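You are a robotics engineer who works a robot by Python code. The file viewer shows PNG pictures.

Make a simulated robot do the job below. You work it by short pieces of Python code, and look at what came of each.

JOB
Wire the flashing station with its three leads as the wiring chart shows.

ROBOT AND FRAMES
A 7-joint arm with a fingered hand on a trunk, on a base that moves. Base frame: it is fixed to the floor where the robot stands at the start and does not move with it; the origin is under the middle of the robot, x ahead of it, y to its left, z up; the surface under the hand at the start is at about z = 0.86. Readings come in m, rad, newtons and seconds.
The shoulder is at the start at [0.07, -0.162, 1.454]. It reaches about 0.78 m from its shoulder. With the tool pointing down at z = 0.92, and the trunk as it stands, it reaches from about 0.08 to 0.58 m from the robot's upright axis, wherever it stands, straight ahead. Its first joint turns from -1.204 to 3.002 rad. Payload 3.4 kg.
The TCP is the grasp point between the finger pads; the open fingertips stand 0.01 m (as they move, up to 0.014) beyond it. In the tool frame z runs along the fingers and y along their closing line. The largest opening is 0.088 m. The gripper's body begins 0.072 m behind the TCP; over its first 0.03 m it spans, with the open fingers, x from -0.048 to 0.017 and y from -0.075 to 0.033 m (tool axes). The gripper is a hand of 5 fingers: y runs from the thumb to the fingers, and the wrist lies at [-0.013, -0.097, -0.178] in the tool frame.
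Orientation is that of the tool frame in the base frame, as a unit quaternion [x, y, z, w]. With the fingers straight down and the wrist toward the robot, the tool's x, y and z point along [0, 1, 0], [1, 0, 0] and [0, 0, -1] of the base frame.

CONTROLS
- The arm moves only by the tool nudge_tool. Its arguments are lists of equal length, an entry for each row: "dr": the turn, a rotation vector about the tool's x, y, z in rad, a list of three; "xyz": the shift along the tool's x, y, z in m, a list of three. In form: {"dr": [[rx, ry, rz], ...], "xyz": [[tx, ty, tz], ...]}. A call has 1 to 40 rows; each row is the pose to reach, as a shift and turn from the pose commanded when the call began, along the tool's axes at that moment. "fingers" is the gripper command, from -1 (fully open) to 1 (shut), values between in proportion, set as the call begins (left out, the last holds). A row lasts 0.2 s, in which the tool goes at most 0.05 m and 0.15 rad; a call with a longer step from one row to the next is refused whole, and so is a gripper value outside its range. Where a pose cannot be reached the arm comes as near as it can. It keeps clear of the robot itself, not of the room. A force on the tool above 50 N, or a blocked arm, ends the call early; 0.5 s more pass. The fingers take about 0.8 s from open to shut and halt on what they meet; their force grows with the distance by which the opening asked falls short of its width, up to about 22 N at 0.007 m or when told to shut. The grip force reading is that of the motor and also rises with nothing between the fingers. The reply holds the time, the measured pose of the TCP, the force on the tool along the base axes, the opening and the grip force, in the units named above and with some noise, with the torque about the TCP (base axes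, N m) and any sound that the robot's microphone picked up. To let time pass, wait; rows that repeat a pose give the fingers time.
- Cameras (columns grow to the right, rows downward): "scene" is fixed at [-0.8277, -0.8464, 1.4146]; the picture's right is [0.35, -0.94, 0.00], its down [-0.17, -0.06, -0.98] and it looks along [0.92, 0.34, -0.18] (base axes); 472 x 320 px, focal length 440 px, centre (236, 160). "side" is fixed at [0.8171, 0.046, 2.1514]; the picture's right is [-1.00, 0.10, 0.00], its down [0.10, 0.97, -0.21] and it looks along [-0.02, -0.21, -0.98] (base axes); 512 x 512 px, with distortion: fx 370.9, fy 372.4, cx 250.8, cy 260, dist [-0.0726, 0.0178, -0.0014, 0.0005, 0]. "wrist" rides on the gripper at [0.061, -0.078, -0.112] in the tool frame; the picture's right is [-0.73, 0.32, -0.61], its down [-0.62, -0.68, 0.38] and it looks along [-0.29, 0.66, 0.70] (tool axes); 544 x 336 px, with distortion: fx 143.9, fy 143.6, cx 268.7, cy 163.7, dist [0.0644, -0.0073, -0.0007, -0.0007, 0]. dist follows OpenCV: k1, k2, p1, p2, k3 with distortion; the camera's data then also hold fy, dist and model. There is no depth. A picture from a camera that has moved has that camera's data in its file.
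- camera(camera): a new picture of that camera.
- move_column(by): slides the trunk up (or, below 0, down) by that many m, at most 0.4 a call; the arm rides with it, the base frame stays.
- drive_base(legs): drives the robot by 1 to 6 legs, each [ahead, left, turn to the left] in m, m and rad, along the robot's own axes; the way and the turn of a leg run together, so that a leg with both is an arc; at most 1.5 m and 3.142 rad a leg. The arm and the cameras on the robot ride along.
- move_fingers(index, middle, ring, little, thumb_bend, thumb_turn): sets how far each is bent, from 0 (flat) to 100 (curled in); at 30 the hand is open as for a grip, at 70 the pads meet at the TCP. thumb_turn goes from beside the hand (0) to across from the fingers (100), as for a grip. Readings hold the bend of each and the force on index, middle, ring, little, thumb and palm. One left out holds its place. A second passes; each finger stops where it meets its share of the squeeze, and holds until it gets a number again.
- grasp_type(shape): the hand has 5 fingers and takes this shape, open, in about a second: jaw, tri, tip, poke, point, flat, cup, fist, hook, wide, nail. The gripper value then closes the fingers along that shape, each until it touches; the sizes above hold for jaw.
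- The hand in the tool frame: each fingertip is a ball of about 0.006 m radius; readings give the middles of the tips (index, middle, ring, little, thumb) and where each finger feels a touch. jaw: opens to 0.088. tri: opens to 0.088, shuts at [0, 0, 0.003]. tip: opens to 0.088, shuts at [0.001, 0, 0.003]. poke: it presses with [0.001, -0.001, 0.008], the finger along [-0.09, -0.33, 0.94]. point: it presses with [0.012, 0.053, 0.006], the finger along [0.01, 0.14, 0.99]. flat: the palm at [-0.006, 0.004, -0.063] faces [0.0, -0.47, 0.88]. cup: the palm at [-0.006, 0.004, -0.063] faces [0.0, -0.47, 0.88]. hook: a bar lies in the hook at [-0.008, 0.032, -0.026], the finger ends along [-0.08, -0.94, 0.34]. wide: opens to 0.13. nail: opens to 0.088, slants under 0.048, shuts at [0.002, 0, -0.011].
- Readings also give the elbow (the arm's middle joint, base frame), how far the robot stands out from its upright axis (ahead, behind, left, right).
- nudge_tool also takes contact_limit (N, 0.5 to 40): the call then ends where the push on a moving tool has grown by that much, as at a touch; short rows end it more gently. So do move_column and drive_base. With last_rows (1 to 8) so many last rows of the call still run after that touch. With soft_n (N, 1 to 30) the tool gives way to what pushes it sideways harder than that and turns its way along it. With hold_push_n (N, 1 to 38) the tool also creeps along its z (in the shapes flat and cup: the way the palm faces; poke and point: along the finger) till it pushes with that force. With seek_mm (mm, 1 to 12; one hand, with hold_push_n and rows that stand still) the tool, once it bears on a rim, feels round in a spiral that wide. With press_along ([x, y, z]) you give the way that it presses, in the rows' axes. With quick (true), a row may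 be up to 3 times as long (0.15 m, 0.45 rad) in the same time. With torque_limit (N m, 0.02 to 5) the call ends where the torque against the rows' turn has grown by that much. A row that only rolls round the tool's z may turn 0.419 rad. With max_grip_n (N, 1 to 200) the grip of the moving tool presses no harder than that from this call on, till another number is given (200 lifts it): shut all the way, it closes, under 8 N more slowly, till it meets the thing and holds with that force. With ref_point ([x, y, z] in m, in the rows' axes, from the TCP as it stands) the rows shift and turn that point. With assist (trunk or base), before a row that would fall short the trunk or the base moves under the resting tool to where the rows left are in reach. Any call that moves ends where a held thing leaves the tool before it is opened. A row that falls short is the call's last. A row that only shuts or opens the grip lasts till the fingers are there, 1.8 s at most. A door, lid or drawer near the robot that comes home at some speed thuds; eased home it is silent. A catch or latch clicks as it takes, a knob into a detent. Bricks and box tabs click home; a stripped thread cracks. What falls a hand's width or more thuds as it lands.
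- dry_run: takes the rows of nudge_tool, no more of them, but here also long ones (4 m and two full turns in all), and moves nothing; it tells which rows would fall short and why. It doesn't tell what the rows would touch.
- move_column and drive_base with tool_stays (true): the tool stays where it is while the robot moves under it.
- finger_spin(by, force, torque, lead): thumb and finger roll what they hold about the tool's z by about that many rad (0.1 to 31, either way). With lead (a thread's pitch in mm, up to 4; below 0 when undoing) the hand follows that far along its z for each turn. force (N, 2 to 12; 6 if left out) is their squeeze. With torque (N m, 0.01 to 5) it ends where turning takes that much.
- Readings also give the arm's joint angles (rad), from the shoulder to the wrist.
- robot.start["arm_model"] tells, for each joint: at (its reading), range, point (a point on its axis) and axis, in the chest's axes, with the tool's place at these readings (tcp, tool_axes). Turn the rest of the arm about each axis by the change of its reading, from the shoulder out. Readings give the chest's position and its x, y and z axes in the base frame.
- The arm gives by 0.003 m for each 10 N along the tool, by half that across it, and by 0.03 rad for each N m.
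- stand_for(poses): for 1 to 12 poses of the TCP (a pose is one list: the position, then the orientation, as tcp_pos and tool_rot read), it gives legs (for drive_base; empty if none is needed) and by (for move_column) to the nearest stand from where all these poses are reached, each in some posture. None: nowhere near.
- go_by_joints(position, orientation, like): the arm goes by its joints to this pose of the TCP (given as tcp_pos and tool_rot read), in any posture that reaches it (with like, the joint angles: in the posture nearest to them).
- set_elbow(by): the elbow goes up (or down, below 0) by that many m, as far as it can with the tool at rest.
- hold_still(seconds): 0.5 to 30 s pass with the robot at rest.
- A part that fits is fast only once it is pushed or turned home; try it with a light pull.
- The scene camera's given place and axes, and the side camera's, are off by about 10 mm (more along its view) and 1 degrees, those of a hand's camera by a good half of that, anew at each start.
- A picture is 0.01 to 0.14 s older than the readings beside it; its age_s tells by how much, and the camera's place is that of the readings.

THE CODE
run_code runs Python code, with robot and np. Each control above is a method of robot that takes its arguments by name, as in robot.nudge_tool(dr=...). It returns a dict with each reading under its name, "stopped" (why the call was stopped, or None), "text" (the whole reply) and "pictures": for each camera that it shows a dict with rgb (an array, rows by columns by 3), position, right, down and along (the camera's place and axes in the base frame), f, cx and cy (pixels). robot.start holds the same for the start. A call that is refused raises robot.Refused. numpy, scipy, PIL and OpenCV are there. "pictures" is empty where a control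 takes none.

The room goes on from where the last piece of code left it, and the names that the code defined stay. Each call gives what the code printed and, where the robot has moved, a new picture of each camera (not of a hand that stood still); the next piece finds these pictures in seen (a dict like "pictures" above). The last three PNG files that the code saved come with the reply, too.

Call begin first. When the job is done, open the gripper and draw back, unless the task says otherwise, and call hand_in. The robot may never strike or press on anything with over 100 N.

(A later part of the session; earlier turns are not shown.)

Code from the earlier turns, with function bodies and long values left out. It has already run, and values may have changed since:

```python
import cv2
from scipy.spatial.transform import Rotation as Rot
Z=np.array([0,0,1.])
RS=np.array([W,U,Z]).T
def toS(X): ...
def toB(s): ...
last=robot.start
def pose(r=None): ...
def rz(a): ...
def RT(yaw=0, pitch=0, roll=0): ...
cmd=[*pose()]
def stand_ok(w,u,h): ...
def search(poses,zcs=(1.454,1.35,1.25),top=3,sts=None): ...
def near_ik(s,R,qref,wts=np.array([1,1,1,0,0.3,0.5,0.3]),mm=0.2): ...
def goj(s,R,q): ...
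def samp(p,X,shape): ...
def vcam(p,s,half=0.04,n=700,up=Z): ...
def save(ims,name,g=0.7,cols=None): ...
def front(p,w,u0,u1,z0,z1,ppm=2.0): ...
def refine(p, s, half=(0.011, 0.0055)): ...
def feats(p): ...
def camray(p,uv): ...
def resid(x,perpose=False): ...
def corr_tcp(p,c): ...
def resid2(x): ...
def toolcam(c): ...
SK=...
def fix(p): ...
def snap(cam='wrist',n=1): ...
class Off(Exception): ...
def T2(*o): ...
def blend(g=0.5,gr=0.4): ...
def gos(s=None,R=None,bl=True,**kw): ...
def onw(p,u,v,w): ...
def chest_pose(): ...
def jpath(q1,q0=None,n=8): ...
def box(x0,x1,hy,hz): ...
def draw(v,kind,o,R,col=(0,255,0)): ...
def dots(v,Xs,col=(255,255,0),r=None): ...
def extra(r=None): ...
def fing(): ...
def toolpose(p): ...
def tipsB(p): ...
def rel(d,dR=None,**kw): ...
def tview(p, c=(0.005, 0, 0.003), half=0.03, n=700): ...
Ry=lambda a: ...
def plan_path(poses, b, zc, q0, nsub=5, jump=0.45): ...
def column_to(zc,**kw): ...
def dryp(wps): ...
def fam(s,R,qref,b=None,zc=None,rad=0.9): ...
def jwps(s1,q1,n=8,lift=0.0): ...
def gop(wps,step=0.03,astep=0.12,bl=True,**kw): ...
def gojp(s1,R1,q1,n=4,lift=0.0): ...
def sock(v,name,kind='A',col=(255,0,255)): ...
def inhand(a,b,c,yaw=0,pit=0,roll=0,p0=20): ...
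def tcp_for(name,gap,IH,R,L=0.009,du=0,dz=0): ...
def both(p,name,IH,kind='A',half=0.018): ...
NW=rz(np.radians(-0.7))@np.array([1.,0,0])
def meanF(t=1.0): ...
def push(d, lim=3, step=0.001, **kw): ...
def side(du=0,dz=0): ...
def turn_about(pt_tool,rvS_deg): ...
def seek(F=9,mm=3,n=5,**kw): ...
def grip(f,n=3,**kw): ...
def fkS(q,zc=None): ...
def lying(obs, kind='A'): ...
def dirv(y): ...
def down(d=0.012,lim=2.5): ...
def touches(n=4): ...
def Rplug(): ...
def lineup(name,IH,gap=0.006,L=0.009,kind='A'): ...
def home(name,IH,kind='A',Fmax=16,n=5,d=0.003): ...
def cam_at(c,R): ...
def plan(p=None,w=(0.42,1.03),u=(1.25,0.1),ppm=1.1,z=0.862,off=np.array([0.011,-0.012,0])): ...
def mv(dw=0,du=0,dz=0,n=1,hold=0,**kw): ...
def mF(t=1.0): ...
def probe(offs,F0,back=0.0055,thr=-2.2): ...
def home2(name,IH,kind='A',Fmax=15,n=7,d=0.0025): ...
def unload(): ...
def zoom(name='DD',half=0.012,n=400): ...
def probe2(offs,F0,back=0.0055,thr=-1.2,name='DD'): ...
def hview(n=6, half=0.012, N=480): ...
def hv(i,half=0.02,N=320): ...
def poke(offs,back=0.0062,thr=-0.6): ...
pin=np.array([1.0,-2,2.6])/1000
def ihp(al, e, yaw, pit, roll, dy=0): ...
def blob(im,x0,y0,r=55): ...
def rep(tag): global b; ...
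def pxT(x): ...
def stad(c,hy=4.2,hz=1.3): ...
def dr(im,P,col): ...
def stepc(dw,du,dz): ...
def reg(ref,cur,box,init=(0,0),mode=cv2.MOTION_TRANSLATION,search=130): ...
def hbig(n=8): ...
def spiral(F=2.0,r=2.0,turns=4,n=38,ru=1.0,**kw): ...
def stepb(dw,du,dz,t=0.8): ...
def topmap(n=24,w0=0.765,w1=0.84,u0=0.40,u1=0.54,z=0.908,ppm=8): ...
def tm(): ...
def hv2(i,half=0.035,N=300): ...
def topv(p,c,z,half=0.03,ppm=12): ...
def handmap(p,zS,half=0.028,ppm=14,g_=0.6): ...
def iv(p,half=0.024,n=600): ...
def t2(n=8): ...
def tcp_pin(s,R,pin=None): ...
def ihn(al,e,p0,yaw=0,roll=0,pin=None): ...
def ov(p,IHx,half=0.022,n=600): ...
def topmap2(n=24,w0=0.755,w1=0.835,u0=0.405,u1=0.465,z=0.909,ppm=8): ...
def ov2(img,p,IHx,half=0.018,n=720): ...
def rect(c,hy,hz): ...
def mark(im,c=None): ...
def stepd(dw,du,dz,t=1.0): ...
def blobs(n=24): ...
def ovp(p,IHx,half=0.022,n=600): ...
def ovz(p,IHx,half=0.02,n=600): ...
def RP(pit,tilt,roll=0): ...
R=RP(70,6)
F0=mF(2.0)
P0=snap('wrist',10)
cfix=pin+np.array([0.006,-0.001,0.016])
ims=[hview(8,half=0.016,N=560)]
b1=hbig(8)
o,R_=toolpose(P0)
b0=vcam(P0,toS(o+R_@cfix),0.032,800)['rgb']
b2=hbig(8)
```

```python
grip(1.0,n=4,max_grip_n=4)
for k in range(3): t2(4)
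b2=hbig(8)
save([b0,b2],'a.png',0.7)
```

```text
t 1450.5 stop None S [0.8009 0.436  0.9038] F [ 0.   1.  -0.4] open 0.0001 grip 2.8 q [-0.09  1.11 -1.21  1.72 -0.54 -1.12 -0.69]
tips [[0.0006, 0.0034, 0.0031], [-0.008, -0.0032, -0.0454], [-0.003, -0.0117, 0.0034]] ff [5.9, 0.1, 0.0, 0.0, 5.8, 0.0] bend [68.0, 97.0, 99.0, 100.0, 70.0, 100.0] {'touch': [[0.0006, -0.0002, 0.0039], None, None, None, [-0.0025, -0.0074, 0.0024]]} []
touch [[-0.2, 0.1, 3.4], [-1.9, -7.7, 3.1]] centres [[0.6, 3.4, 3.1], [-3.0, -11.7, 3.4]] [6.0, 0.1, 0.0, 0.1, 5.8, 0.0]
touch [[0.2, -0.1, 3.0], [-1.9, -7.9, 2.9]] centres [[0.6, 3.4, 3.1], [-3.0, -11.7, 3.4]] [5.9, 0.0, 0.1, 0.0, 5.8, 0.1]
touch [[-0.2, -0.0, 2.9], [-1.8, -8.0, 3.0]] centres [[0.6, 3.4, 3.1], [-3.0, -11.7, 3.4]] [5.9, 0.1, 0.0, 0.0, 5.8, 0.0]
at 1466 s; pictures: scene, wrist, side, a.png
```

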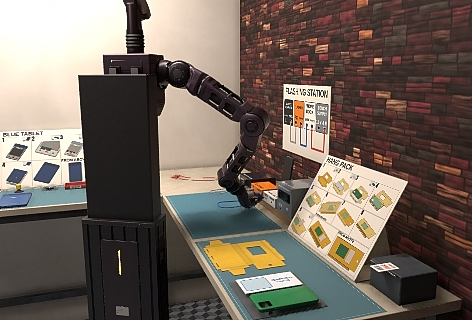

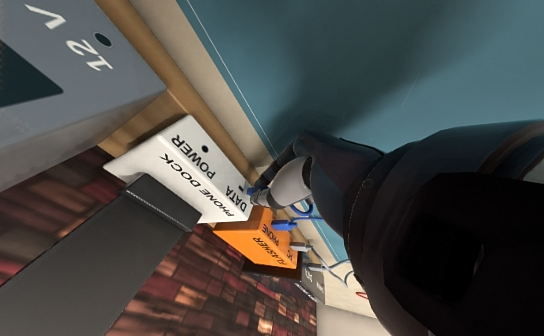

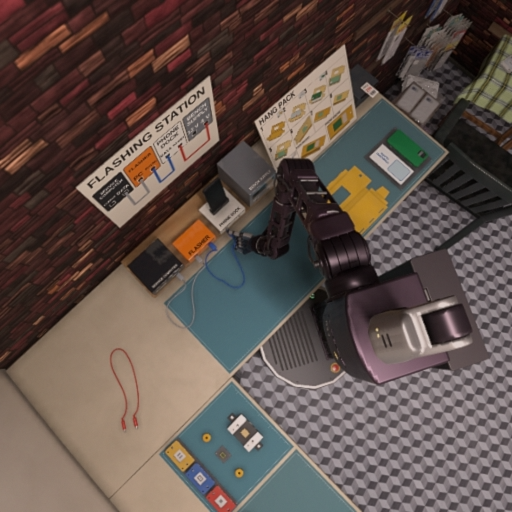

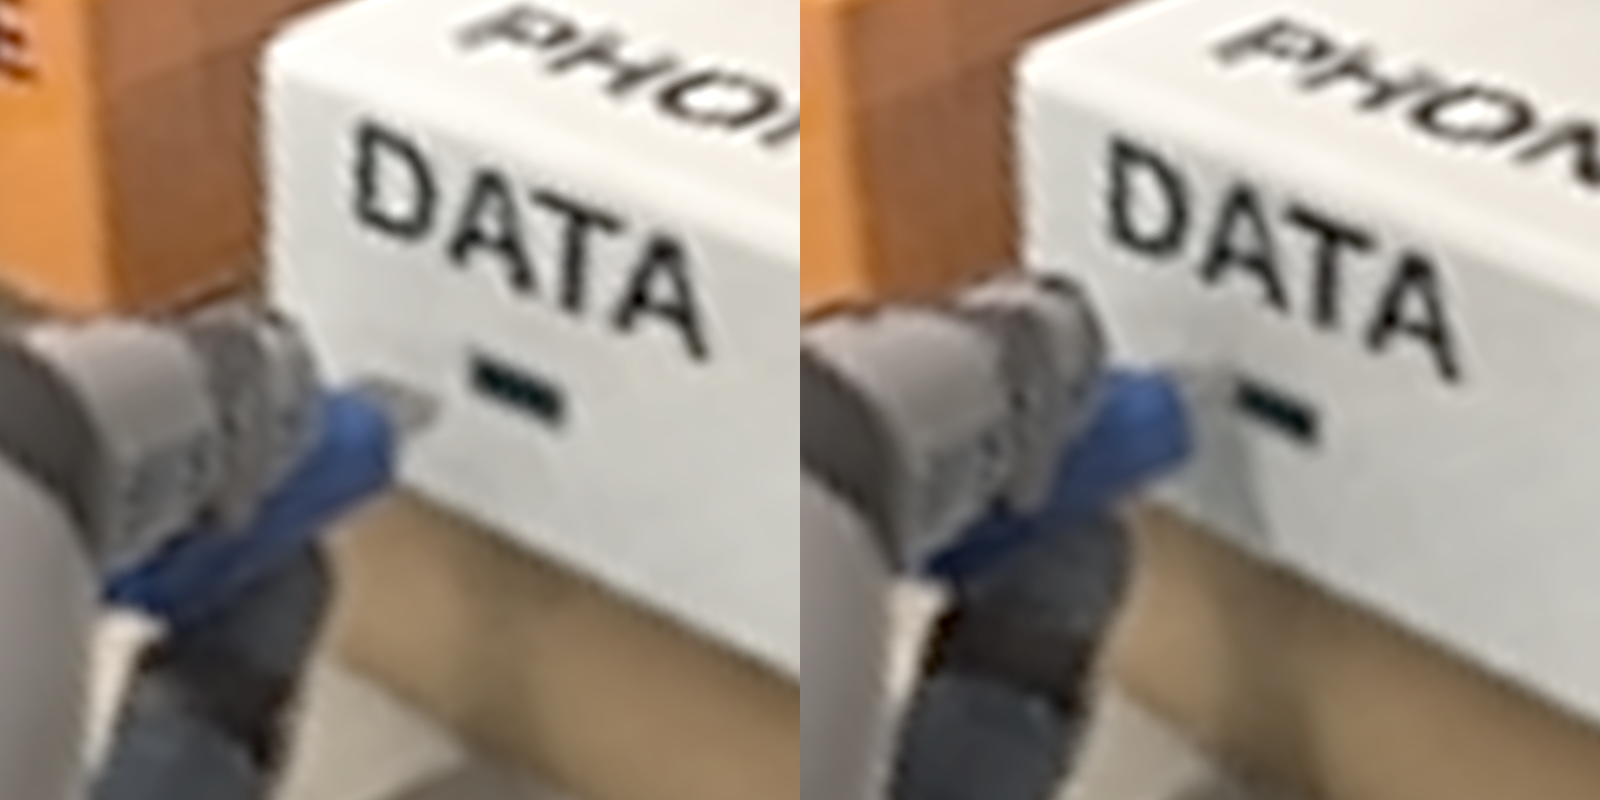

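```python
mv(-0.002,0,0,n=1)
grip(0.916,n=4,max_grip_n=5)
for k in range(2): t2(4)
b2=hbig(8)
save([b0,b2],'a.png',0.7)
```

```text
t 1473.0 stop None S [0.7979 0.4379 0.9057] F [-0.   1.2  0.8] open 0.0054 grip 5.4 q [-0.1   1.1  -1.21  1.73 -0.54 -1.13 -0.69]
tips [[0.0013, 0.0095, 0.0025], [-0.0064, -0.004, -0.0471], [-0.0004, -0.0066, 0.0027]] ff [4.3, 0.0, 0.0, 0.1, 4.3, 0.0] bend [66.0, 98.0, 100.0, 100.0, 68.0, 100.0] {'touch': [[0.0004, 0.0053, 0.0026], None, None, None, [0.0005, -0.0034, 0.0025]]} []
touch [[0.2, 4.8, 3.0], [0.8, -2.8, 2.3]] centres [[1.3, 9.5, 2.5], [-0.4, -6.6, 2.7]] [4.3, 0.1, 0.1, 0.0, 4.2, 0.0]
touch [[-0.1, 4.8, 2.9], [0.8, -3.2, 2.0]] centres [[1.3, 9.5, 2.5], [-0.4, -6.6, 2.7]] [4.3, 0.1, 0.0, 0.0, 4.3, 0.0]
at 1477 s; pictures: scene, wrist, side, a.png
```

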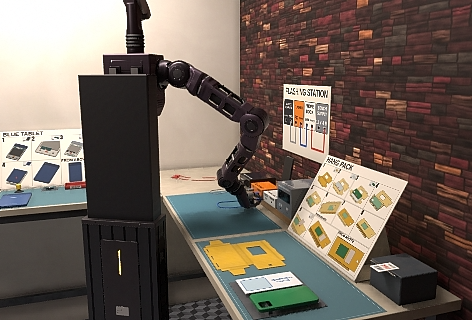

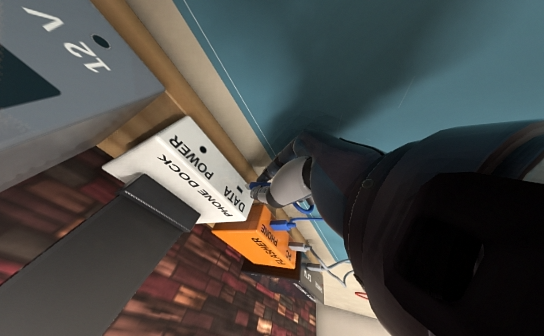

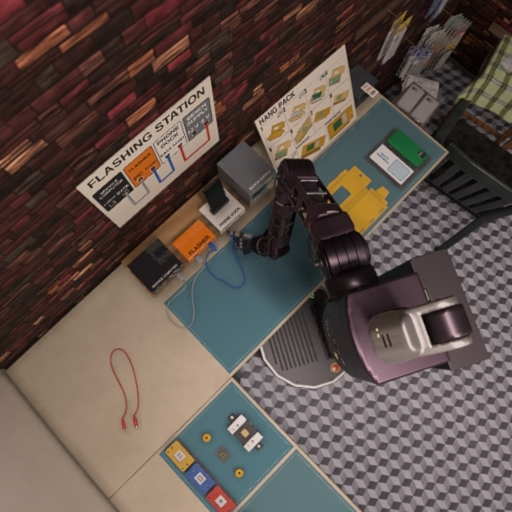

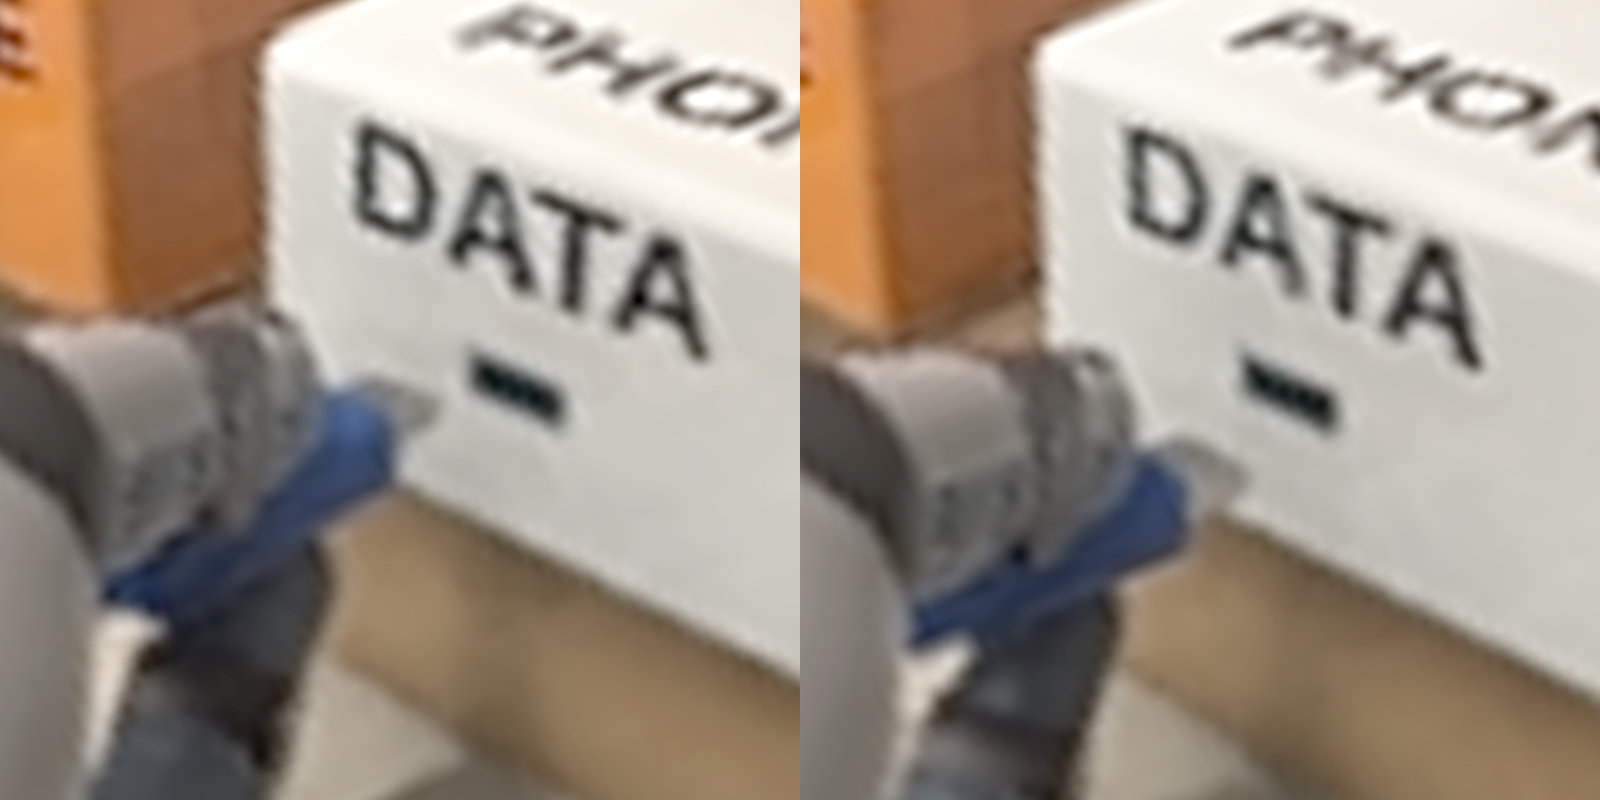

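```python
pin2=np.array([0.0005,0.0012,0.0026])
RW=RS@rz(np.radians(-0.7))   # plug axes in base frame when aligned: x=w,y=u,z=up
def Rw(yaw=0,tilt=0,roll=0):
    # model frame of MOD: x along, y = thickness, z = width
    M=np.array([[1,0,0],[0,0,1],[0,-1,0.]])
    return RS@Rot.from_euler('ZYX',[yaw-0.7,tilt,roll],degrees=True).as_matrix()@M
def ovw(p,al,du,dz,yaw=0,tilt=0,roll=0,half=0.022,n=660,dr=True):
    o,R=toolpose(p); v=vcam(p,toS(o+R@(pin2+[0.002,0,0.006])),half,n)
    M=Rw(yaw,tilt,roll)
    if dr: draw(v,'C',o+R@pin2+M@np.array([al,-dz,du])/1000,M)
    return v['rgb']
p=snap('wrist',12)
save([ovw(p,0,0,0,dr=False),ovw(p,10.5,0,0),ovw(p,10.5,0,-1,tilt=7)],'a.png',0.7)
save([topmap2(24,0.755,0.835,0.41,0.47,0.906,8)],'b.png',1.0)
```

```text
shot 232
at 1477 s; pictures: a.png, b.png
```

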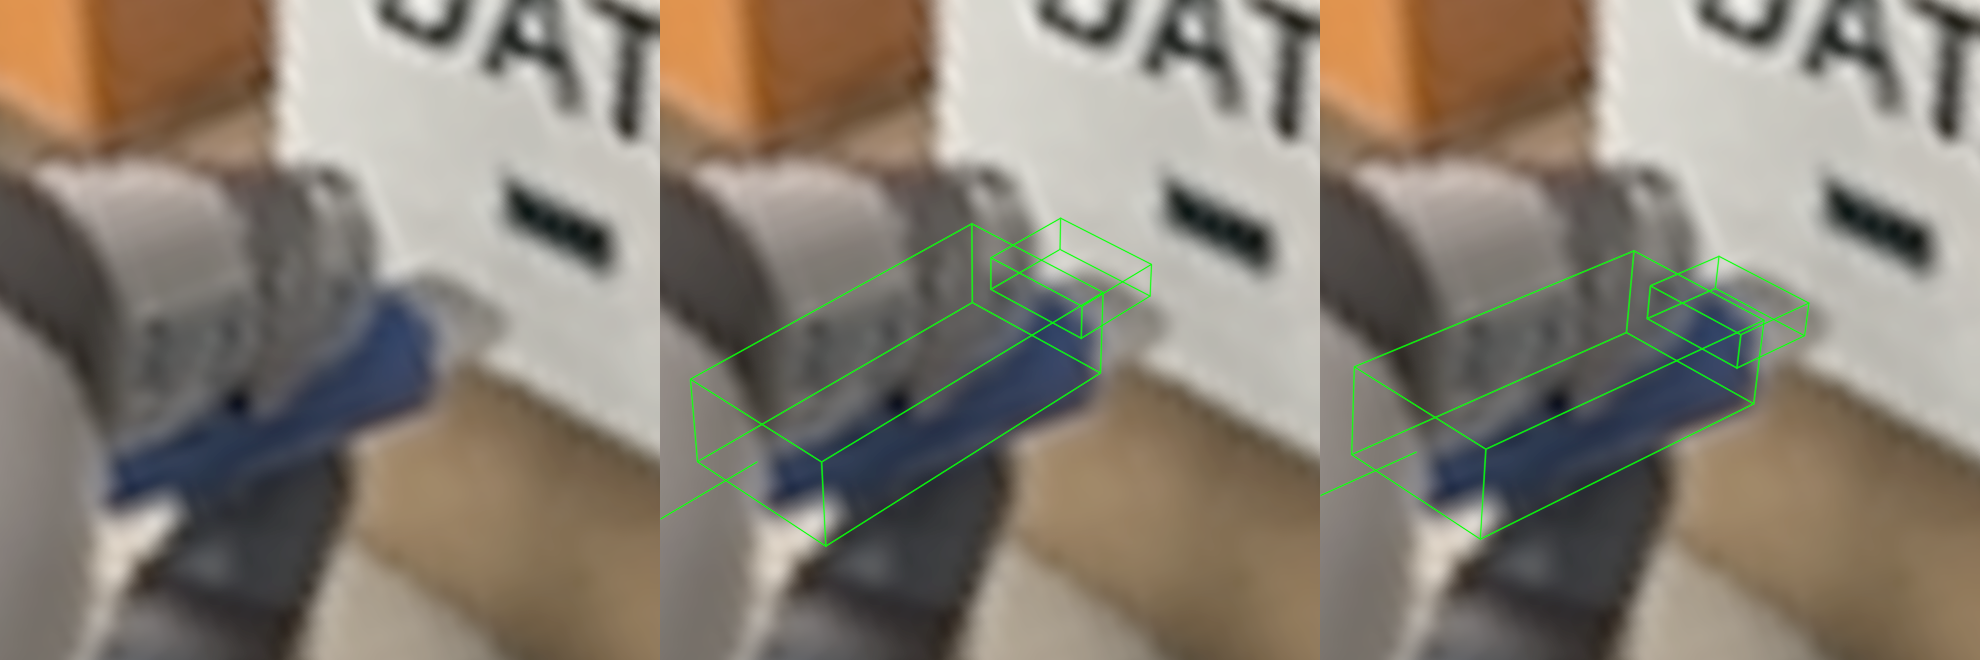

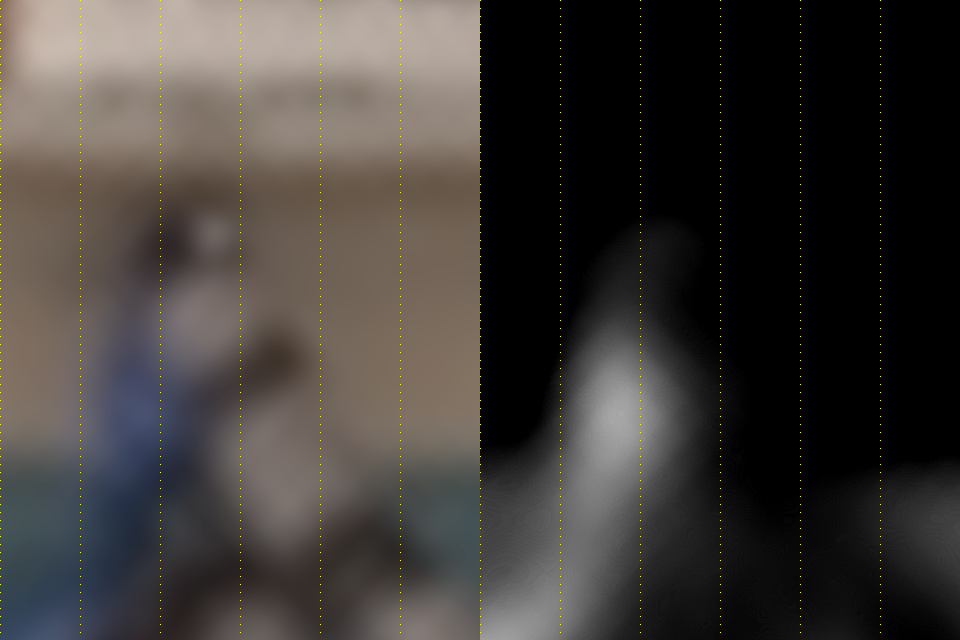

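```python
R=RP(56,6)
gos(tcp_pin([0.801,0.433,0.906],R,pin2),R,step=0.006,astep=0.04)
p=snap('wrist',12); P0=p; cfix=pin2+np.array([0.009,0,0.0135])
save([ovw(p,0,0,0,dr=False),ovw(p,10,0,0)],'a.png',0.7)
save([topmap2(24,0.755,0.835,0.41,0.47,0.909,8)],'b.png',1.0); t2(4)
```

```text
t 1478.7 stop None S [0.7985 0.4312 0.9073] F [-0.6 -0.3 -0.3] open 0.0054 grip 4.7 q [-0.15  1.18 -1.25  1.68 -0.81 -0.97 -0.57]
shot 233
touch [[-0.1, 5.1, 3.0], [1.0, -2.8, 2.2]] centres [[1.3, 9.5, 2.5], [-0.4, -6.6, 2.7]] [4.3, 0.0, 0.0, 0.0, 4.2, 0.1]
at 1481 s; pictures: scene, wrist, side, a.png, b.png
```

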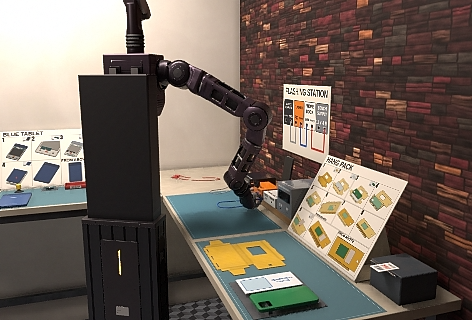

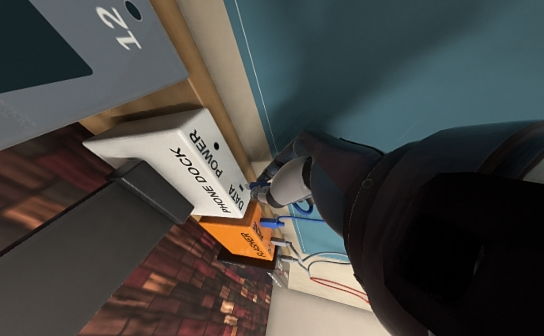

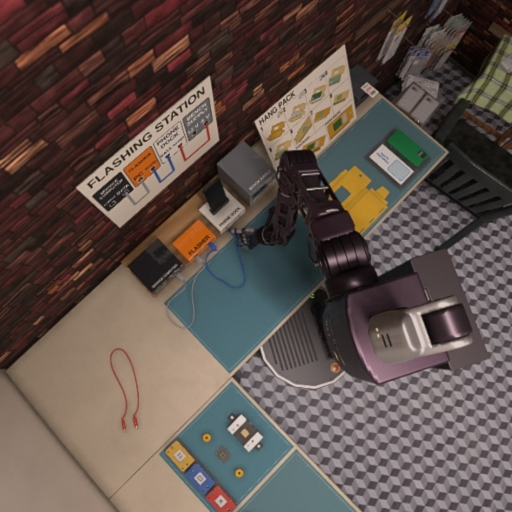

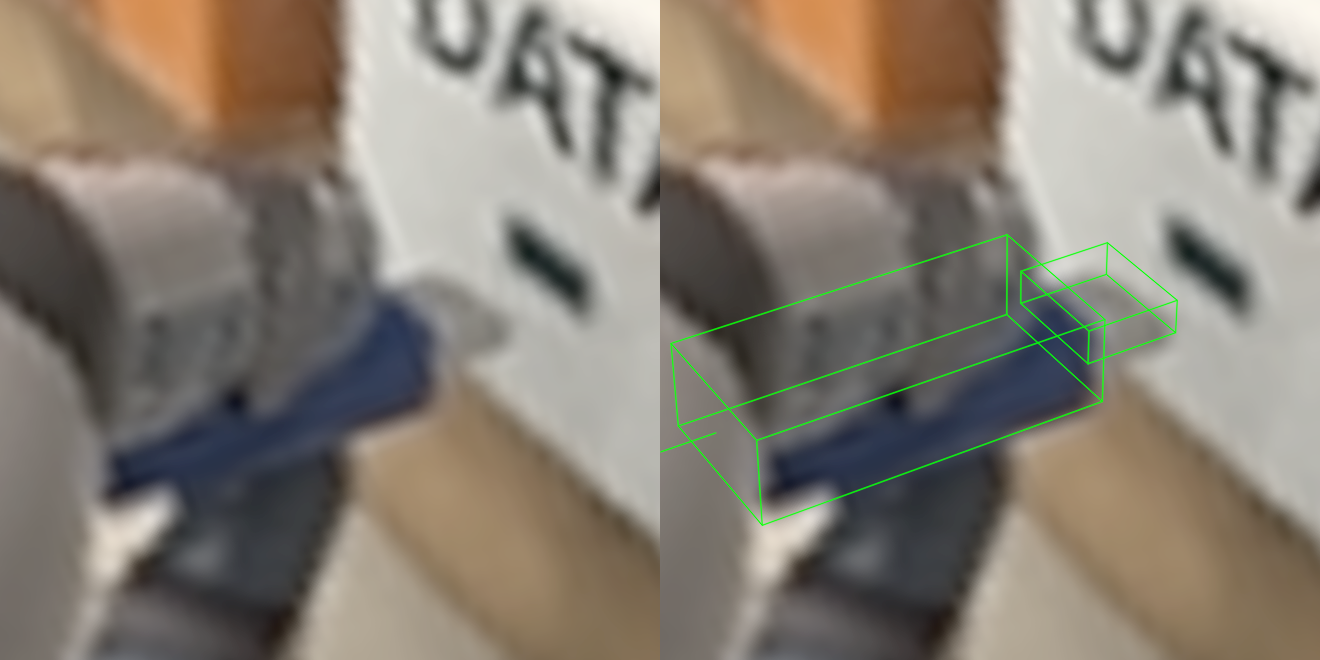

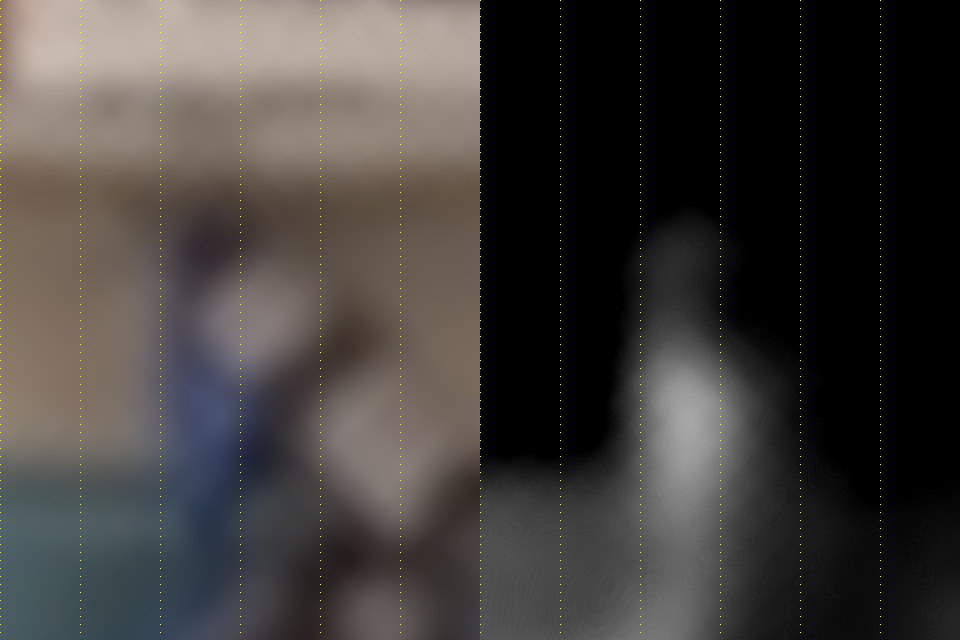

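```python
UW=toB(np.array([-NW[1],NW[0],0])); 
def fmap(p,c=None,hu=0.022,z0=-0.012,z1=0.022,ppm=20):
    c=np.array(SK['DD'] if c is None else c)
    us=np.arange(hu,-hu,-0.001/ppm); zs=np.arange(z1,z0,-0.001/ppm)
    X=toB(c)+us[None,:,None]*UW+zs[:,None,None]*Z
    return samp(p,X.reshape(-1,3),(len(zs),len(us)))
R=RP(56,6,4)
gos(tcp_pin([0.8025,0.4335,0.9055],R,pin2),R,step=0.006,astep=0.04)
p=snap('wrist',16); P0=p
fr=fmap(p); save([fr],'a.png',0.9); print(fr.shape)
```

```text
t 1481.4 stop None S [0.8012 0.4336 0.9073] F [0.1 0.2 0.4] open 0.0054 grip 4.5 q [-0.16  1.17 -1.24  1.65 -0.91 -0.97 -0.46]
shot 234
(680, 880, 3)
at 1481 s; pictures: scene, wrist, side, a.png
```

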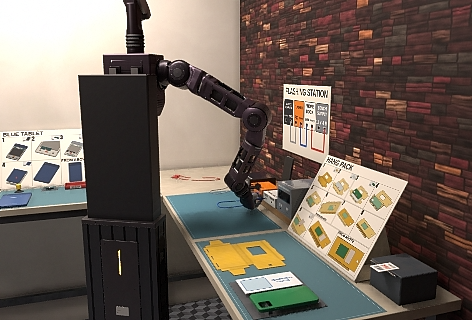

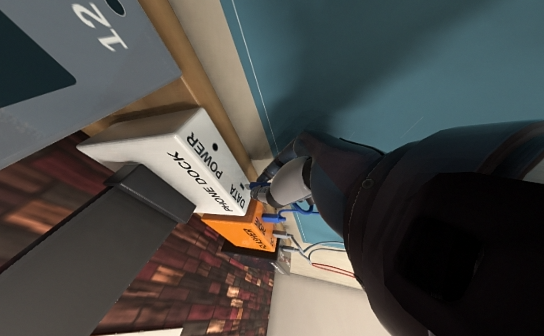

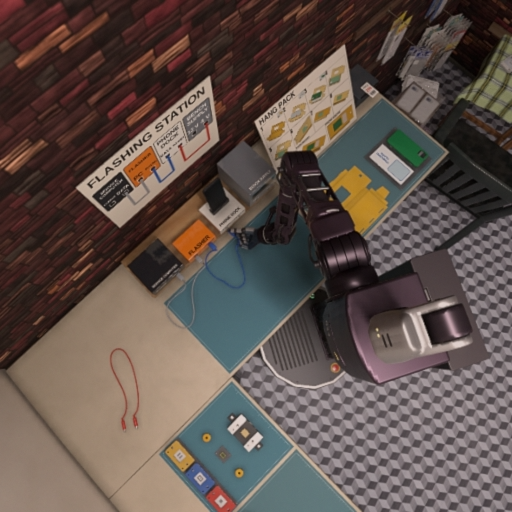

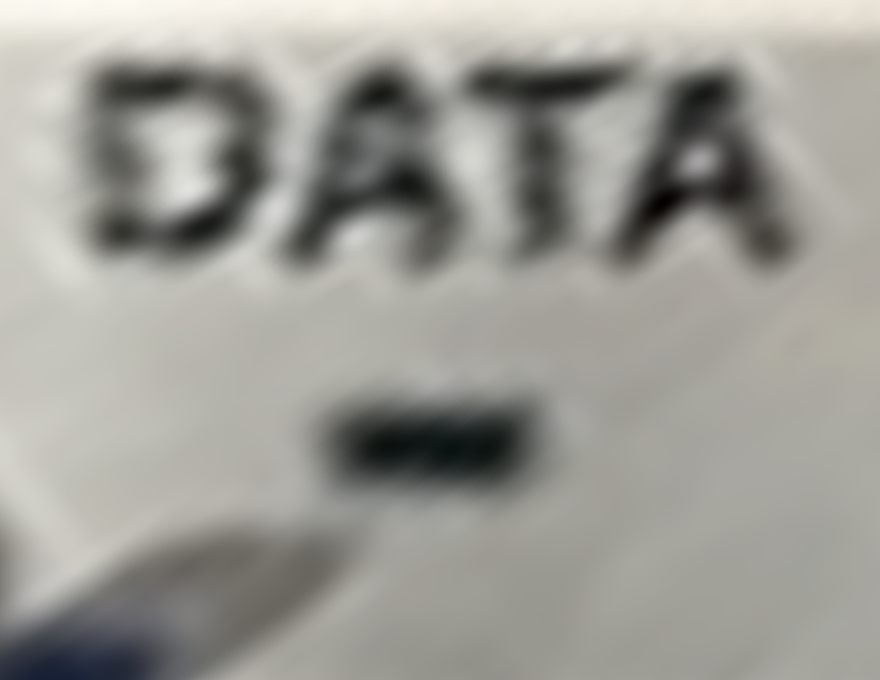

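```python
def gray(a): return cv2.GaussianBlur(a.astype(np.float32).mean(2),(0,0),4)
gr=gray(fr); TPL=gr[40:290,70:820]
sub=gr[380:515,300:570]; wgt=np.clip(np.median(sub[:,-12:])*0.6-sub,0,None); yy,xx=np.mgrid[380:515,300:570]
HC=np.array([(xx*wgt).sum(),(yy*wgt).sum()])/wgt.sum(); print(HC)
def fview(n=6,lab=''):
    ps=[robot.camera(camera='wrist')['pictures']['wrist'] for i in range(n)]
    q=dict(ps[-1]); q['rgb']=np.mean([a['rgb'] for a in ps],0).round().astype(np.uint8); q['tp'],q['tR']=pose(); q['cmd']=(cmd[0].copy(),cmd[1].copy()); q['tips']=last.get('fingertips'); q=fix(q)
    m=fmap(q,hu=0.032,z0=-0.022,z1=0.030)
    res=cv2.matchTemplate(gray(m),TPL,cv2.TM_CCOEFF_NORMED); y,x=np.unravel_index(res.argmax(),res.shape)
    c=(HC+[x-70,y-40]).round().astype(int)
    out=np.ascontiguousarray(np.pad(m,((300,300),(400,400),(0,0)),'edge')[c[1]+300-130:c[1]+300+270,c[0]+400-380:c[0]+400+200])
    for (hx,hy,col) in ((100,41,(255,60,60)),(84,26,(0,255,0))):
        for sx in (-1,1):
            for sy in (-1,1):
                a=(380+sx*hx,130+sy*hy); cv2.line(out,a,(a[0]-sx*22,a[1]),col,1); cv2.line(out,a,(a[0],a[1]-sy*14),col,1)
    cv2.putText(out,lab,(5,22),0,0.7,(255,255,0),2)
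    return out
def pinS(): return toS(pose()[0]+pose()[1]@pin2)*1000
def sf(dw,du,dz,t=1.0,n=1):
    mv(dw/1000,du/1000,dz/1000,n=n); F=mF(t)-F0
    print(len(ims),(toS(cmd[0]+cmd[1]@pin2)*1000).round(1),pinS().round(1),F.round(2),last['finger forces'][0],last['finger forces'][4],(np.array(last['fingertips'])[[0,4]]*1000).round(1).tolist())
    ims.append(fview(6,'%d F %.1f %.1f %.1f'%(len(ims),*F))); return F
F0=mF(2.0); ims=[]
for d in (2,1.5,1,1,1,1):
    F=sf(d,0,0)
    if F[0]<-0.6: break
save(ims,'a.png',0.8,cols=3)
```

```text
[434.9097 446.8529]
0 [805.  434.1 905.7] [805.8 434.2 907.1] [ 0.1  -0.13  0.38] 4.3 4.3 [[1.3, 9.5, 2.5], [-0.4, -6.6, 2.7]]
1 [806.5 434.1 905.7] [806.5 434.7 905.1] [-0.67 -0.06  0.65] 4.2 4.5 [[1.3, 9.5, 2.5], [-0.4, -6.6, 2.7]]
at 1486 s; pictures: scene, wrist, side, a.png
```

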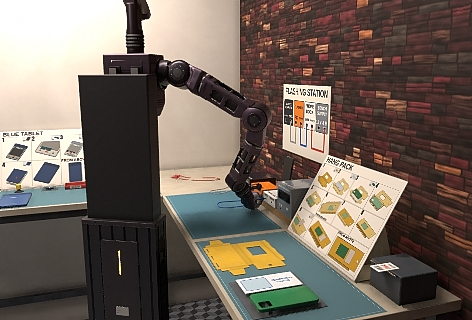

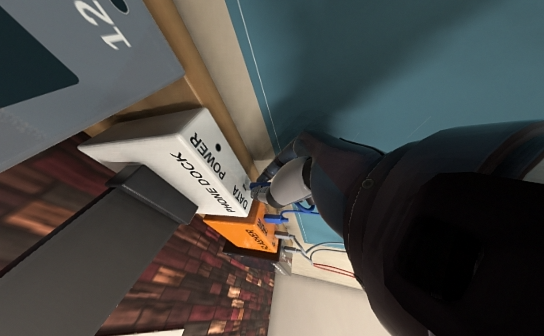

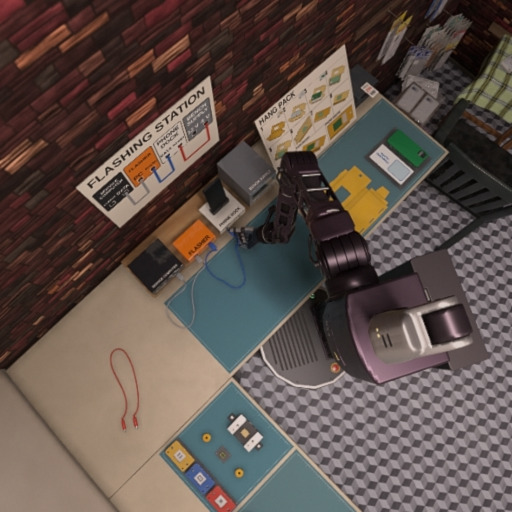

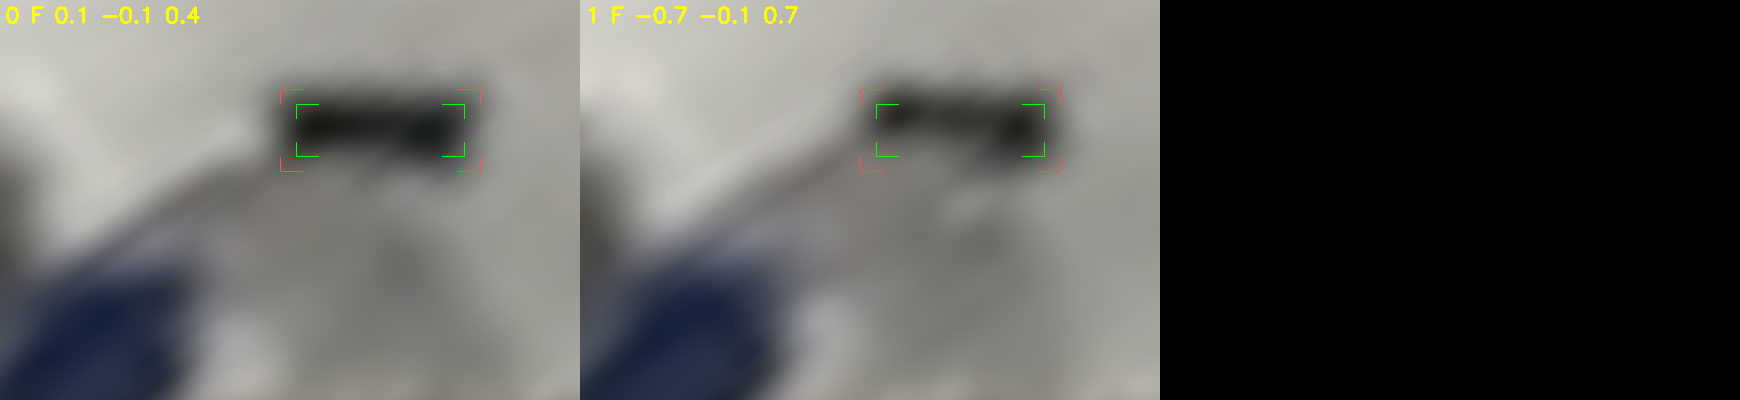

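```python
print(mF(3.0)-F0); ims=[]
for d in (0.6,0.6,0.6):
    F=sf(d,0,0,t=2.0)
    if F[0]<-1.0: break
save(ims,'a.png',0.8,cols=3)
```

```text
[-0.5765  0.1667  0.55  ]
0 [807.1 434.1 905.7] [806.5 434.7 905.1] [-0.72  0.17  0.66] 4.3 4.7 [[1.3, 9.5, 2.5], [-0.4, -6.6, 2.7]]
1 [807.7 434.  905.7] [807.5 432.2 904.9] [-1.39 -0.12  0.76] 4.3 4.9 [[1.3, 9.5, 2.5], [-0.4, -6.6, 2.7]]
at 1494 s; pictures: scene, wrist, side, a.png
```

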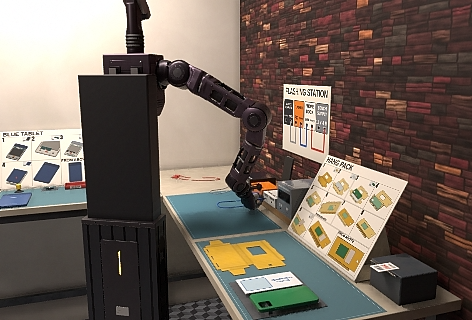

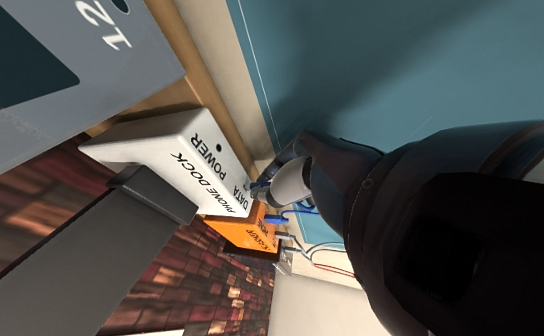

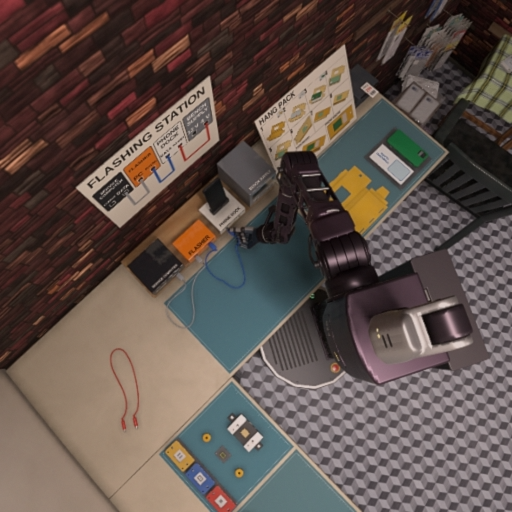

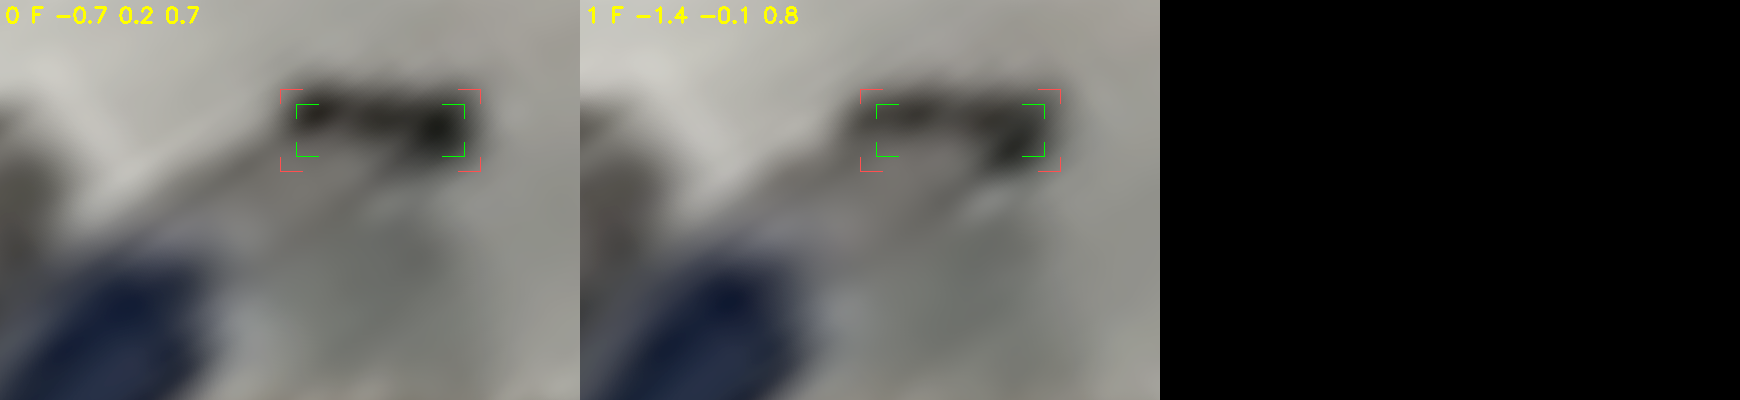

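```python
ims=[]
sf(-2.5,0,0,t=1.5)
sf(0,-2.6,1.4,t=1.0)
for d in (1.2,1.0,1.0,1.0):
    F=sf(d,0,0,t=1.2)
    if F[0]<-0.9: break
save(ims,'a.png',0.8,cols=3)
```

```text
0 [805.2 434.1 905.7] [805.  433.8 905.8] [-0.11  0.18 -0.2 ] 4.5 4.3 [[1.3, 9.5, 2.5], [0.7, -7.5, 2.2]]
1 [805.2 431.5 907.1] [805.7 430.7 905.2] [-0.11  0.3   0.29] 4.5 4.3 [[1.3, 9.5, 2.5], [0.7, -7.5, 2.2]]
2 [806.4 431.5 907.1] [806.4 431.1 907.5] [-0.22  0.26 -0.02] 4.2 4.1 [[1.3, 9.5, 2.5], [0.0, -7.0, 1.9]]
3 [807.4 431.4 907.1] [807.  430.5 907.7] [-1.95  0.11 -0.71] 4.9 4.0 [[0.7, 10.2, 4.1], [0.0, -7.0, 1.9]]
at 1503 s; pictures: scene, wrist, side, a.png
```

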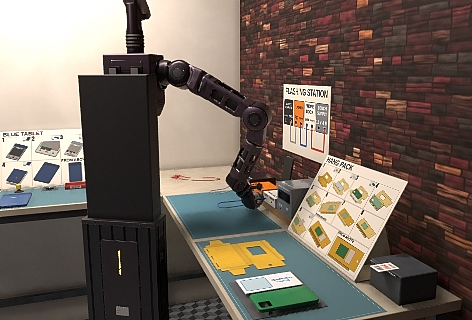

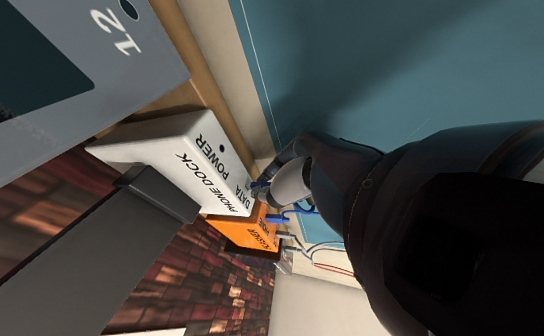

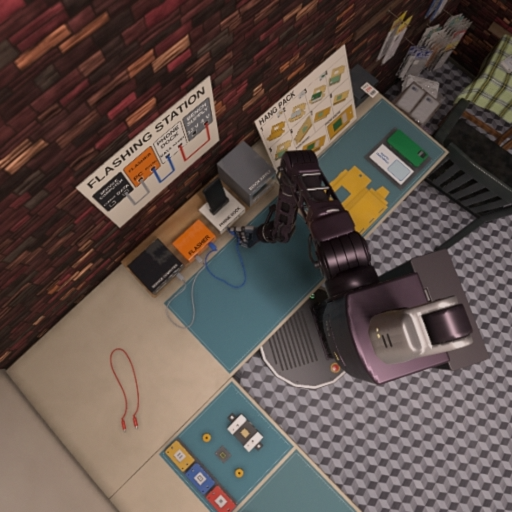

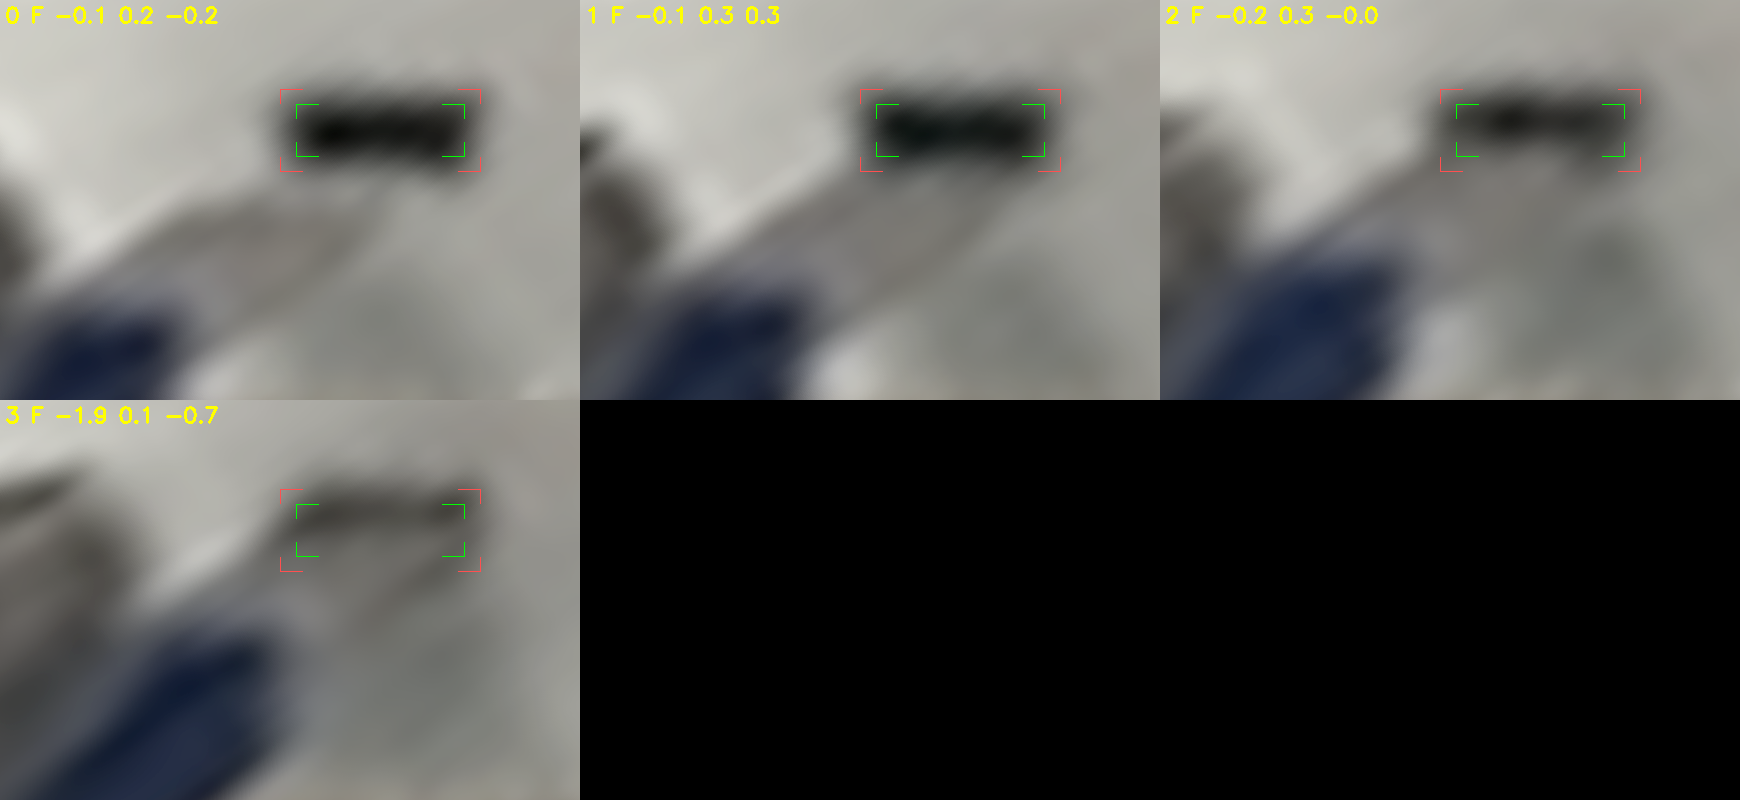

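```python
ims=[]
for k in range(3):
    F=sf(0,-0.3,0.7,t=1.2)
    if F[0]>-0.7: break
save(ims,'a.png',0.8,cols=3)
```

```text
0 [807.4 431.1 907.8] [806.5 430.  908.2] [-0.72  0.27 -0.61] 4.8 3.8 [[0.7, 10.2, 4.1], [0.0, -7.0, 1.9]]
1 [807.4 430.8 908.5] [806.5 430.  908.1] [-0.18  0.13 -0.82] 4.9 3.8 [[0.7, 10.2, 4.1], [0.0, -7.0, 1.9]]
at 1506 s; pictures: scene, wrist, side, a.png
```

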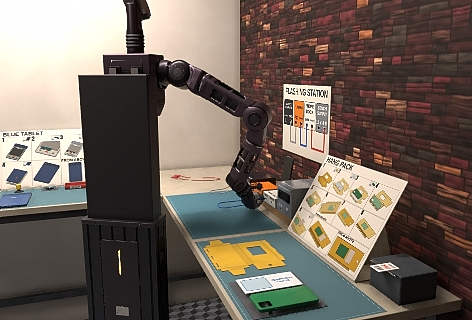

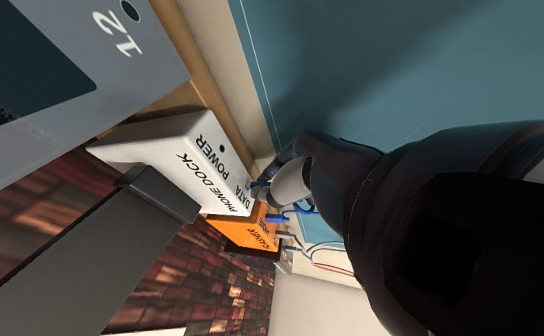

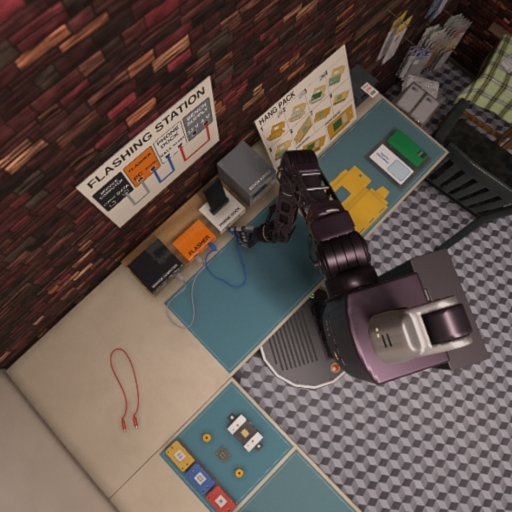

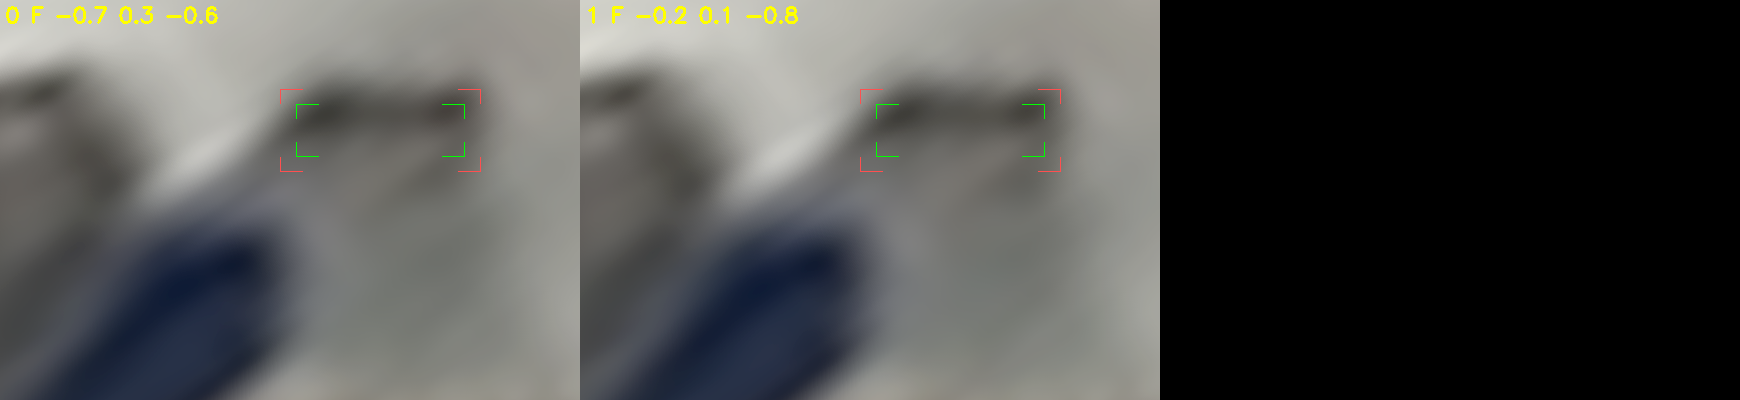

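```python
ims=[]
F=sf(0.8,0,-1.0,t=1.2)
for k in range(5):
    if F[0]<-2.0: break
    F=sf(1.0,float(np.clip(F[1],-0.5,0.5)),float(np.clip(F[2]*1.2,-0.7,0.7)),t=1.2)
save(ims,'a.png',0.8,cols=3)
```

```text
0 [808.2 430.8 907.5] [806.5 430.4 907.6] [-0.41  0.17 -0.39] 4.6 4.0 [[0.7, 10.2, 4.1], [0.0, -7.0, 1.9]]
1 [809.2 431.  907. ] [808.6 431.1 907.4] [-2.55 -0.09 -0.28] 4.7 4.1 [[0.7, 10.2, 4.1], [0.0, -7.0, 1.9]]
at 1509 s; pictures: scene, wrist, side, a.png
```

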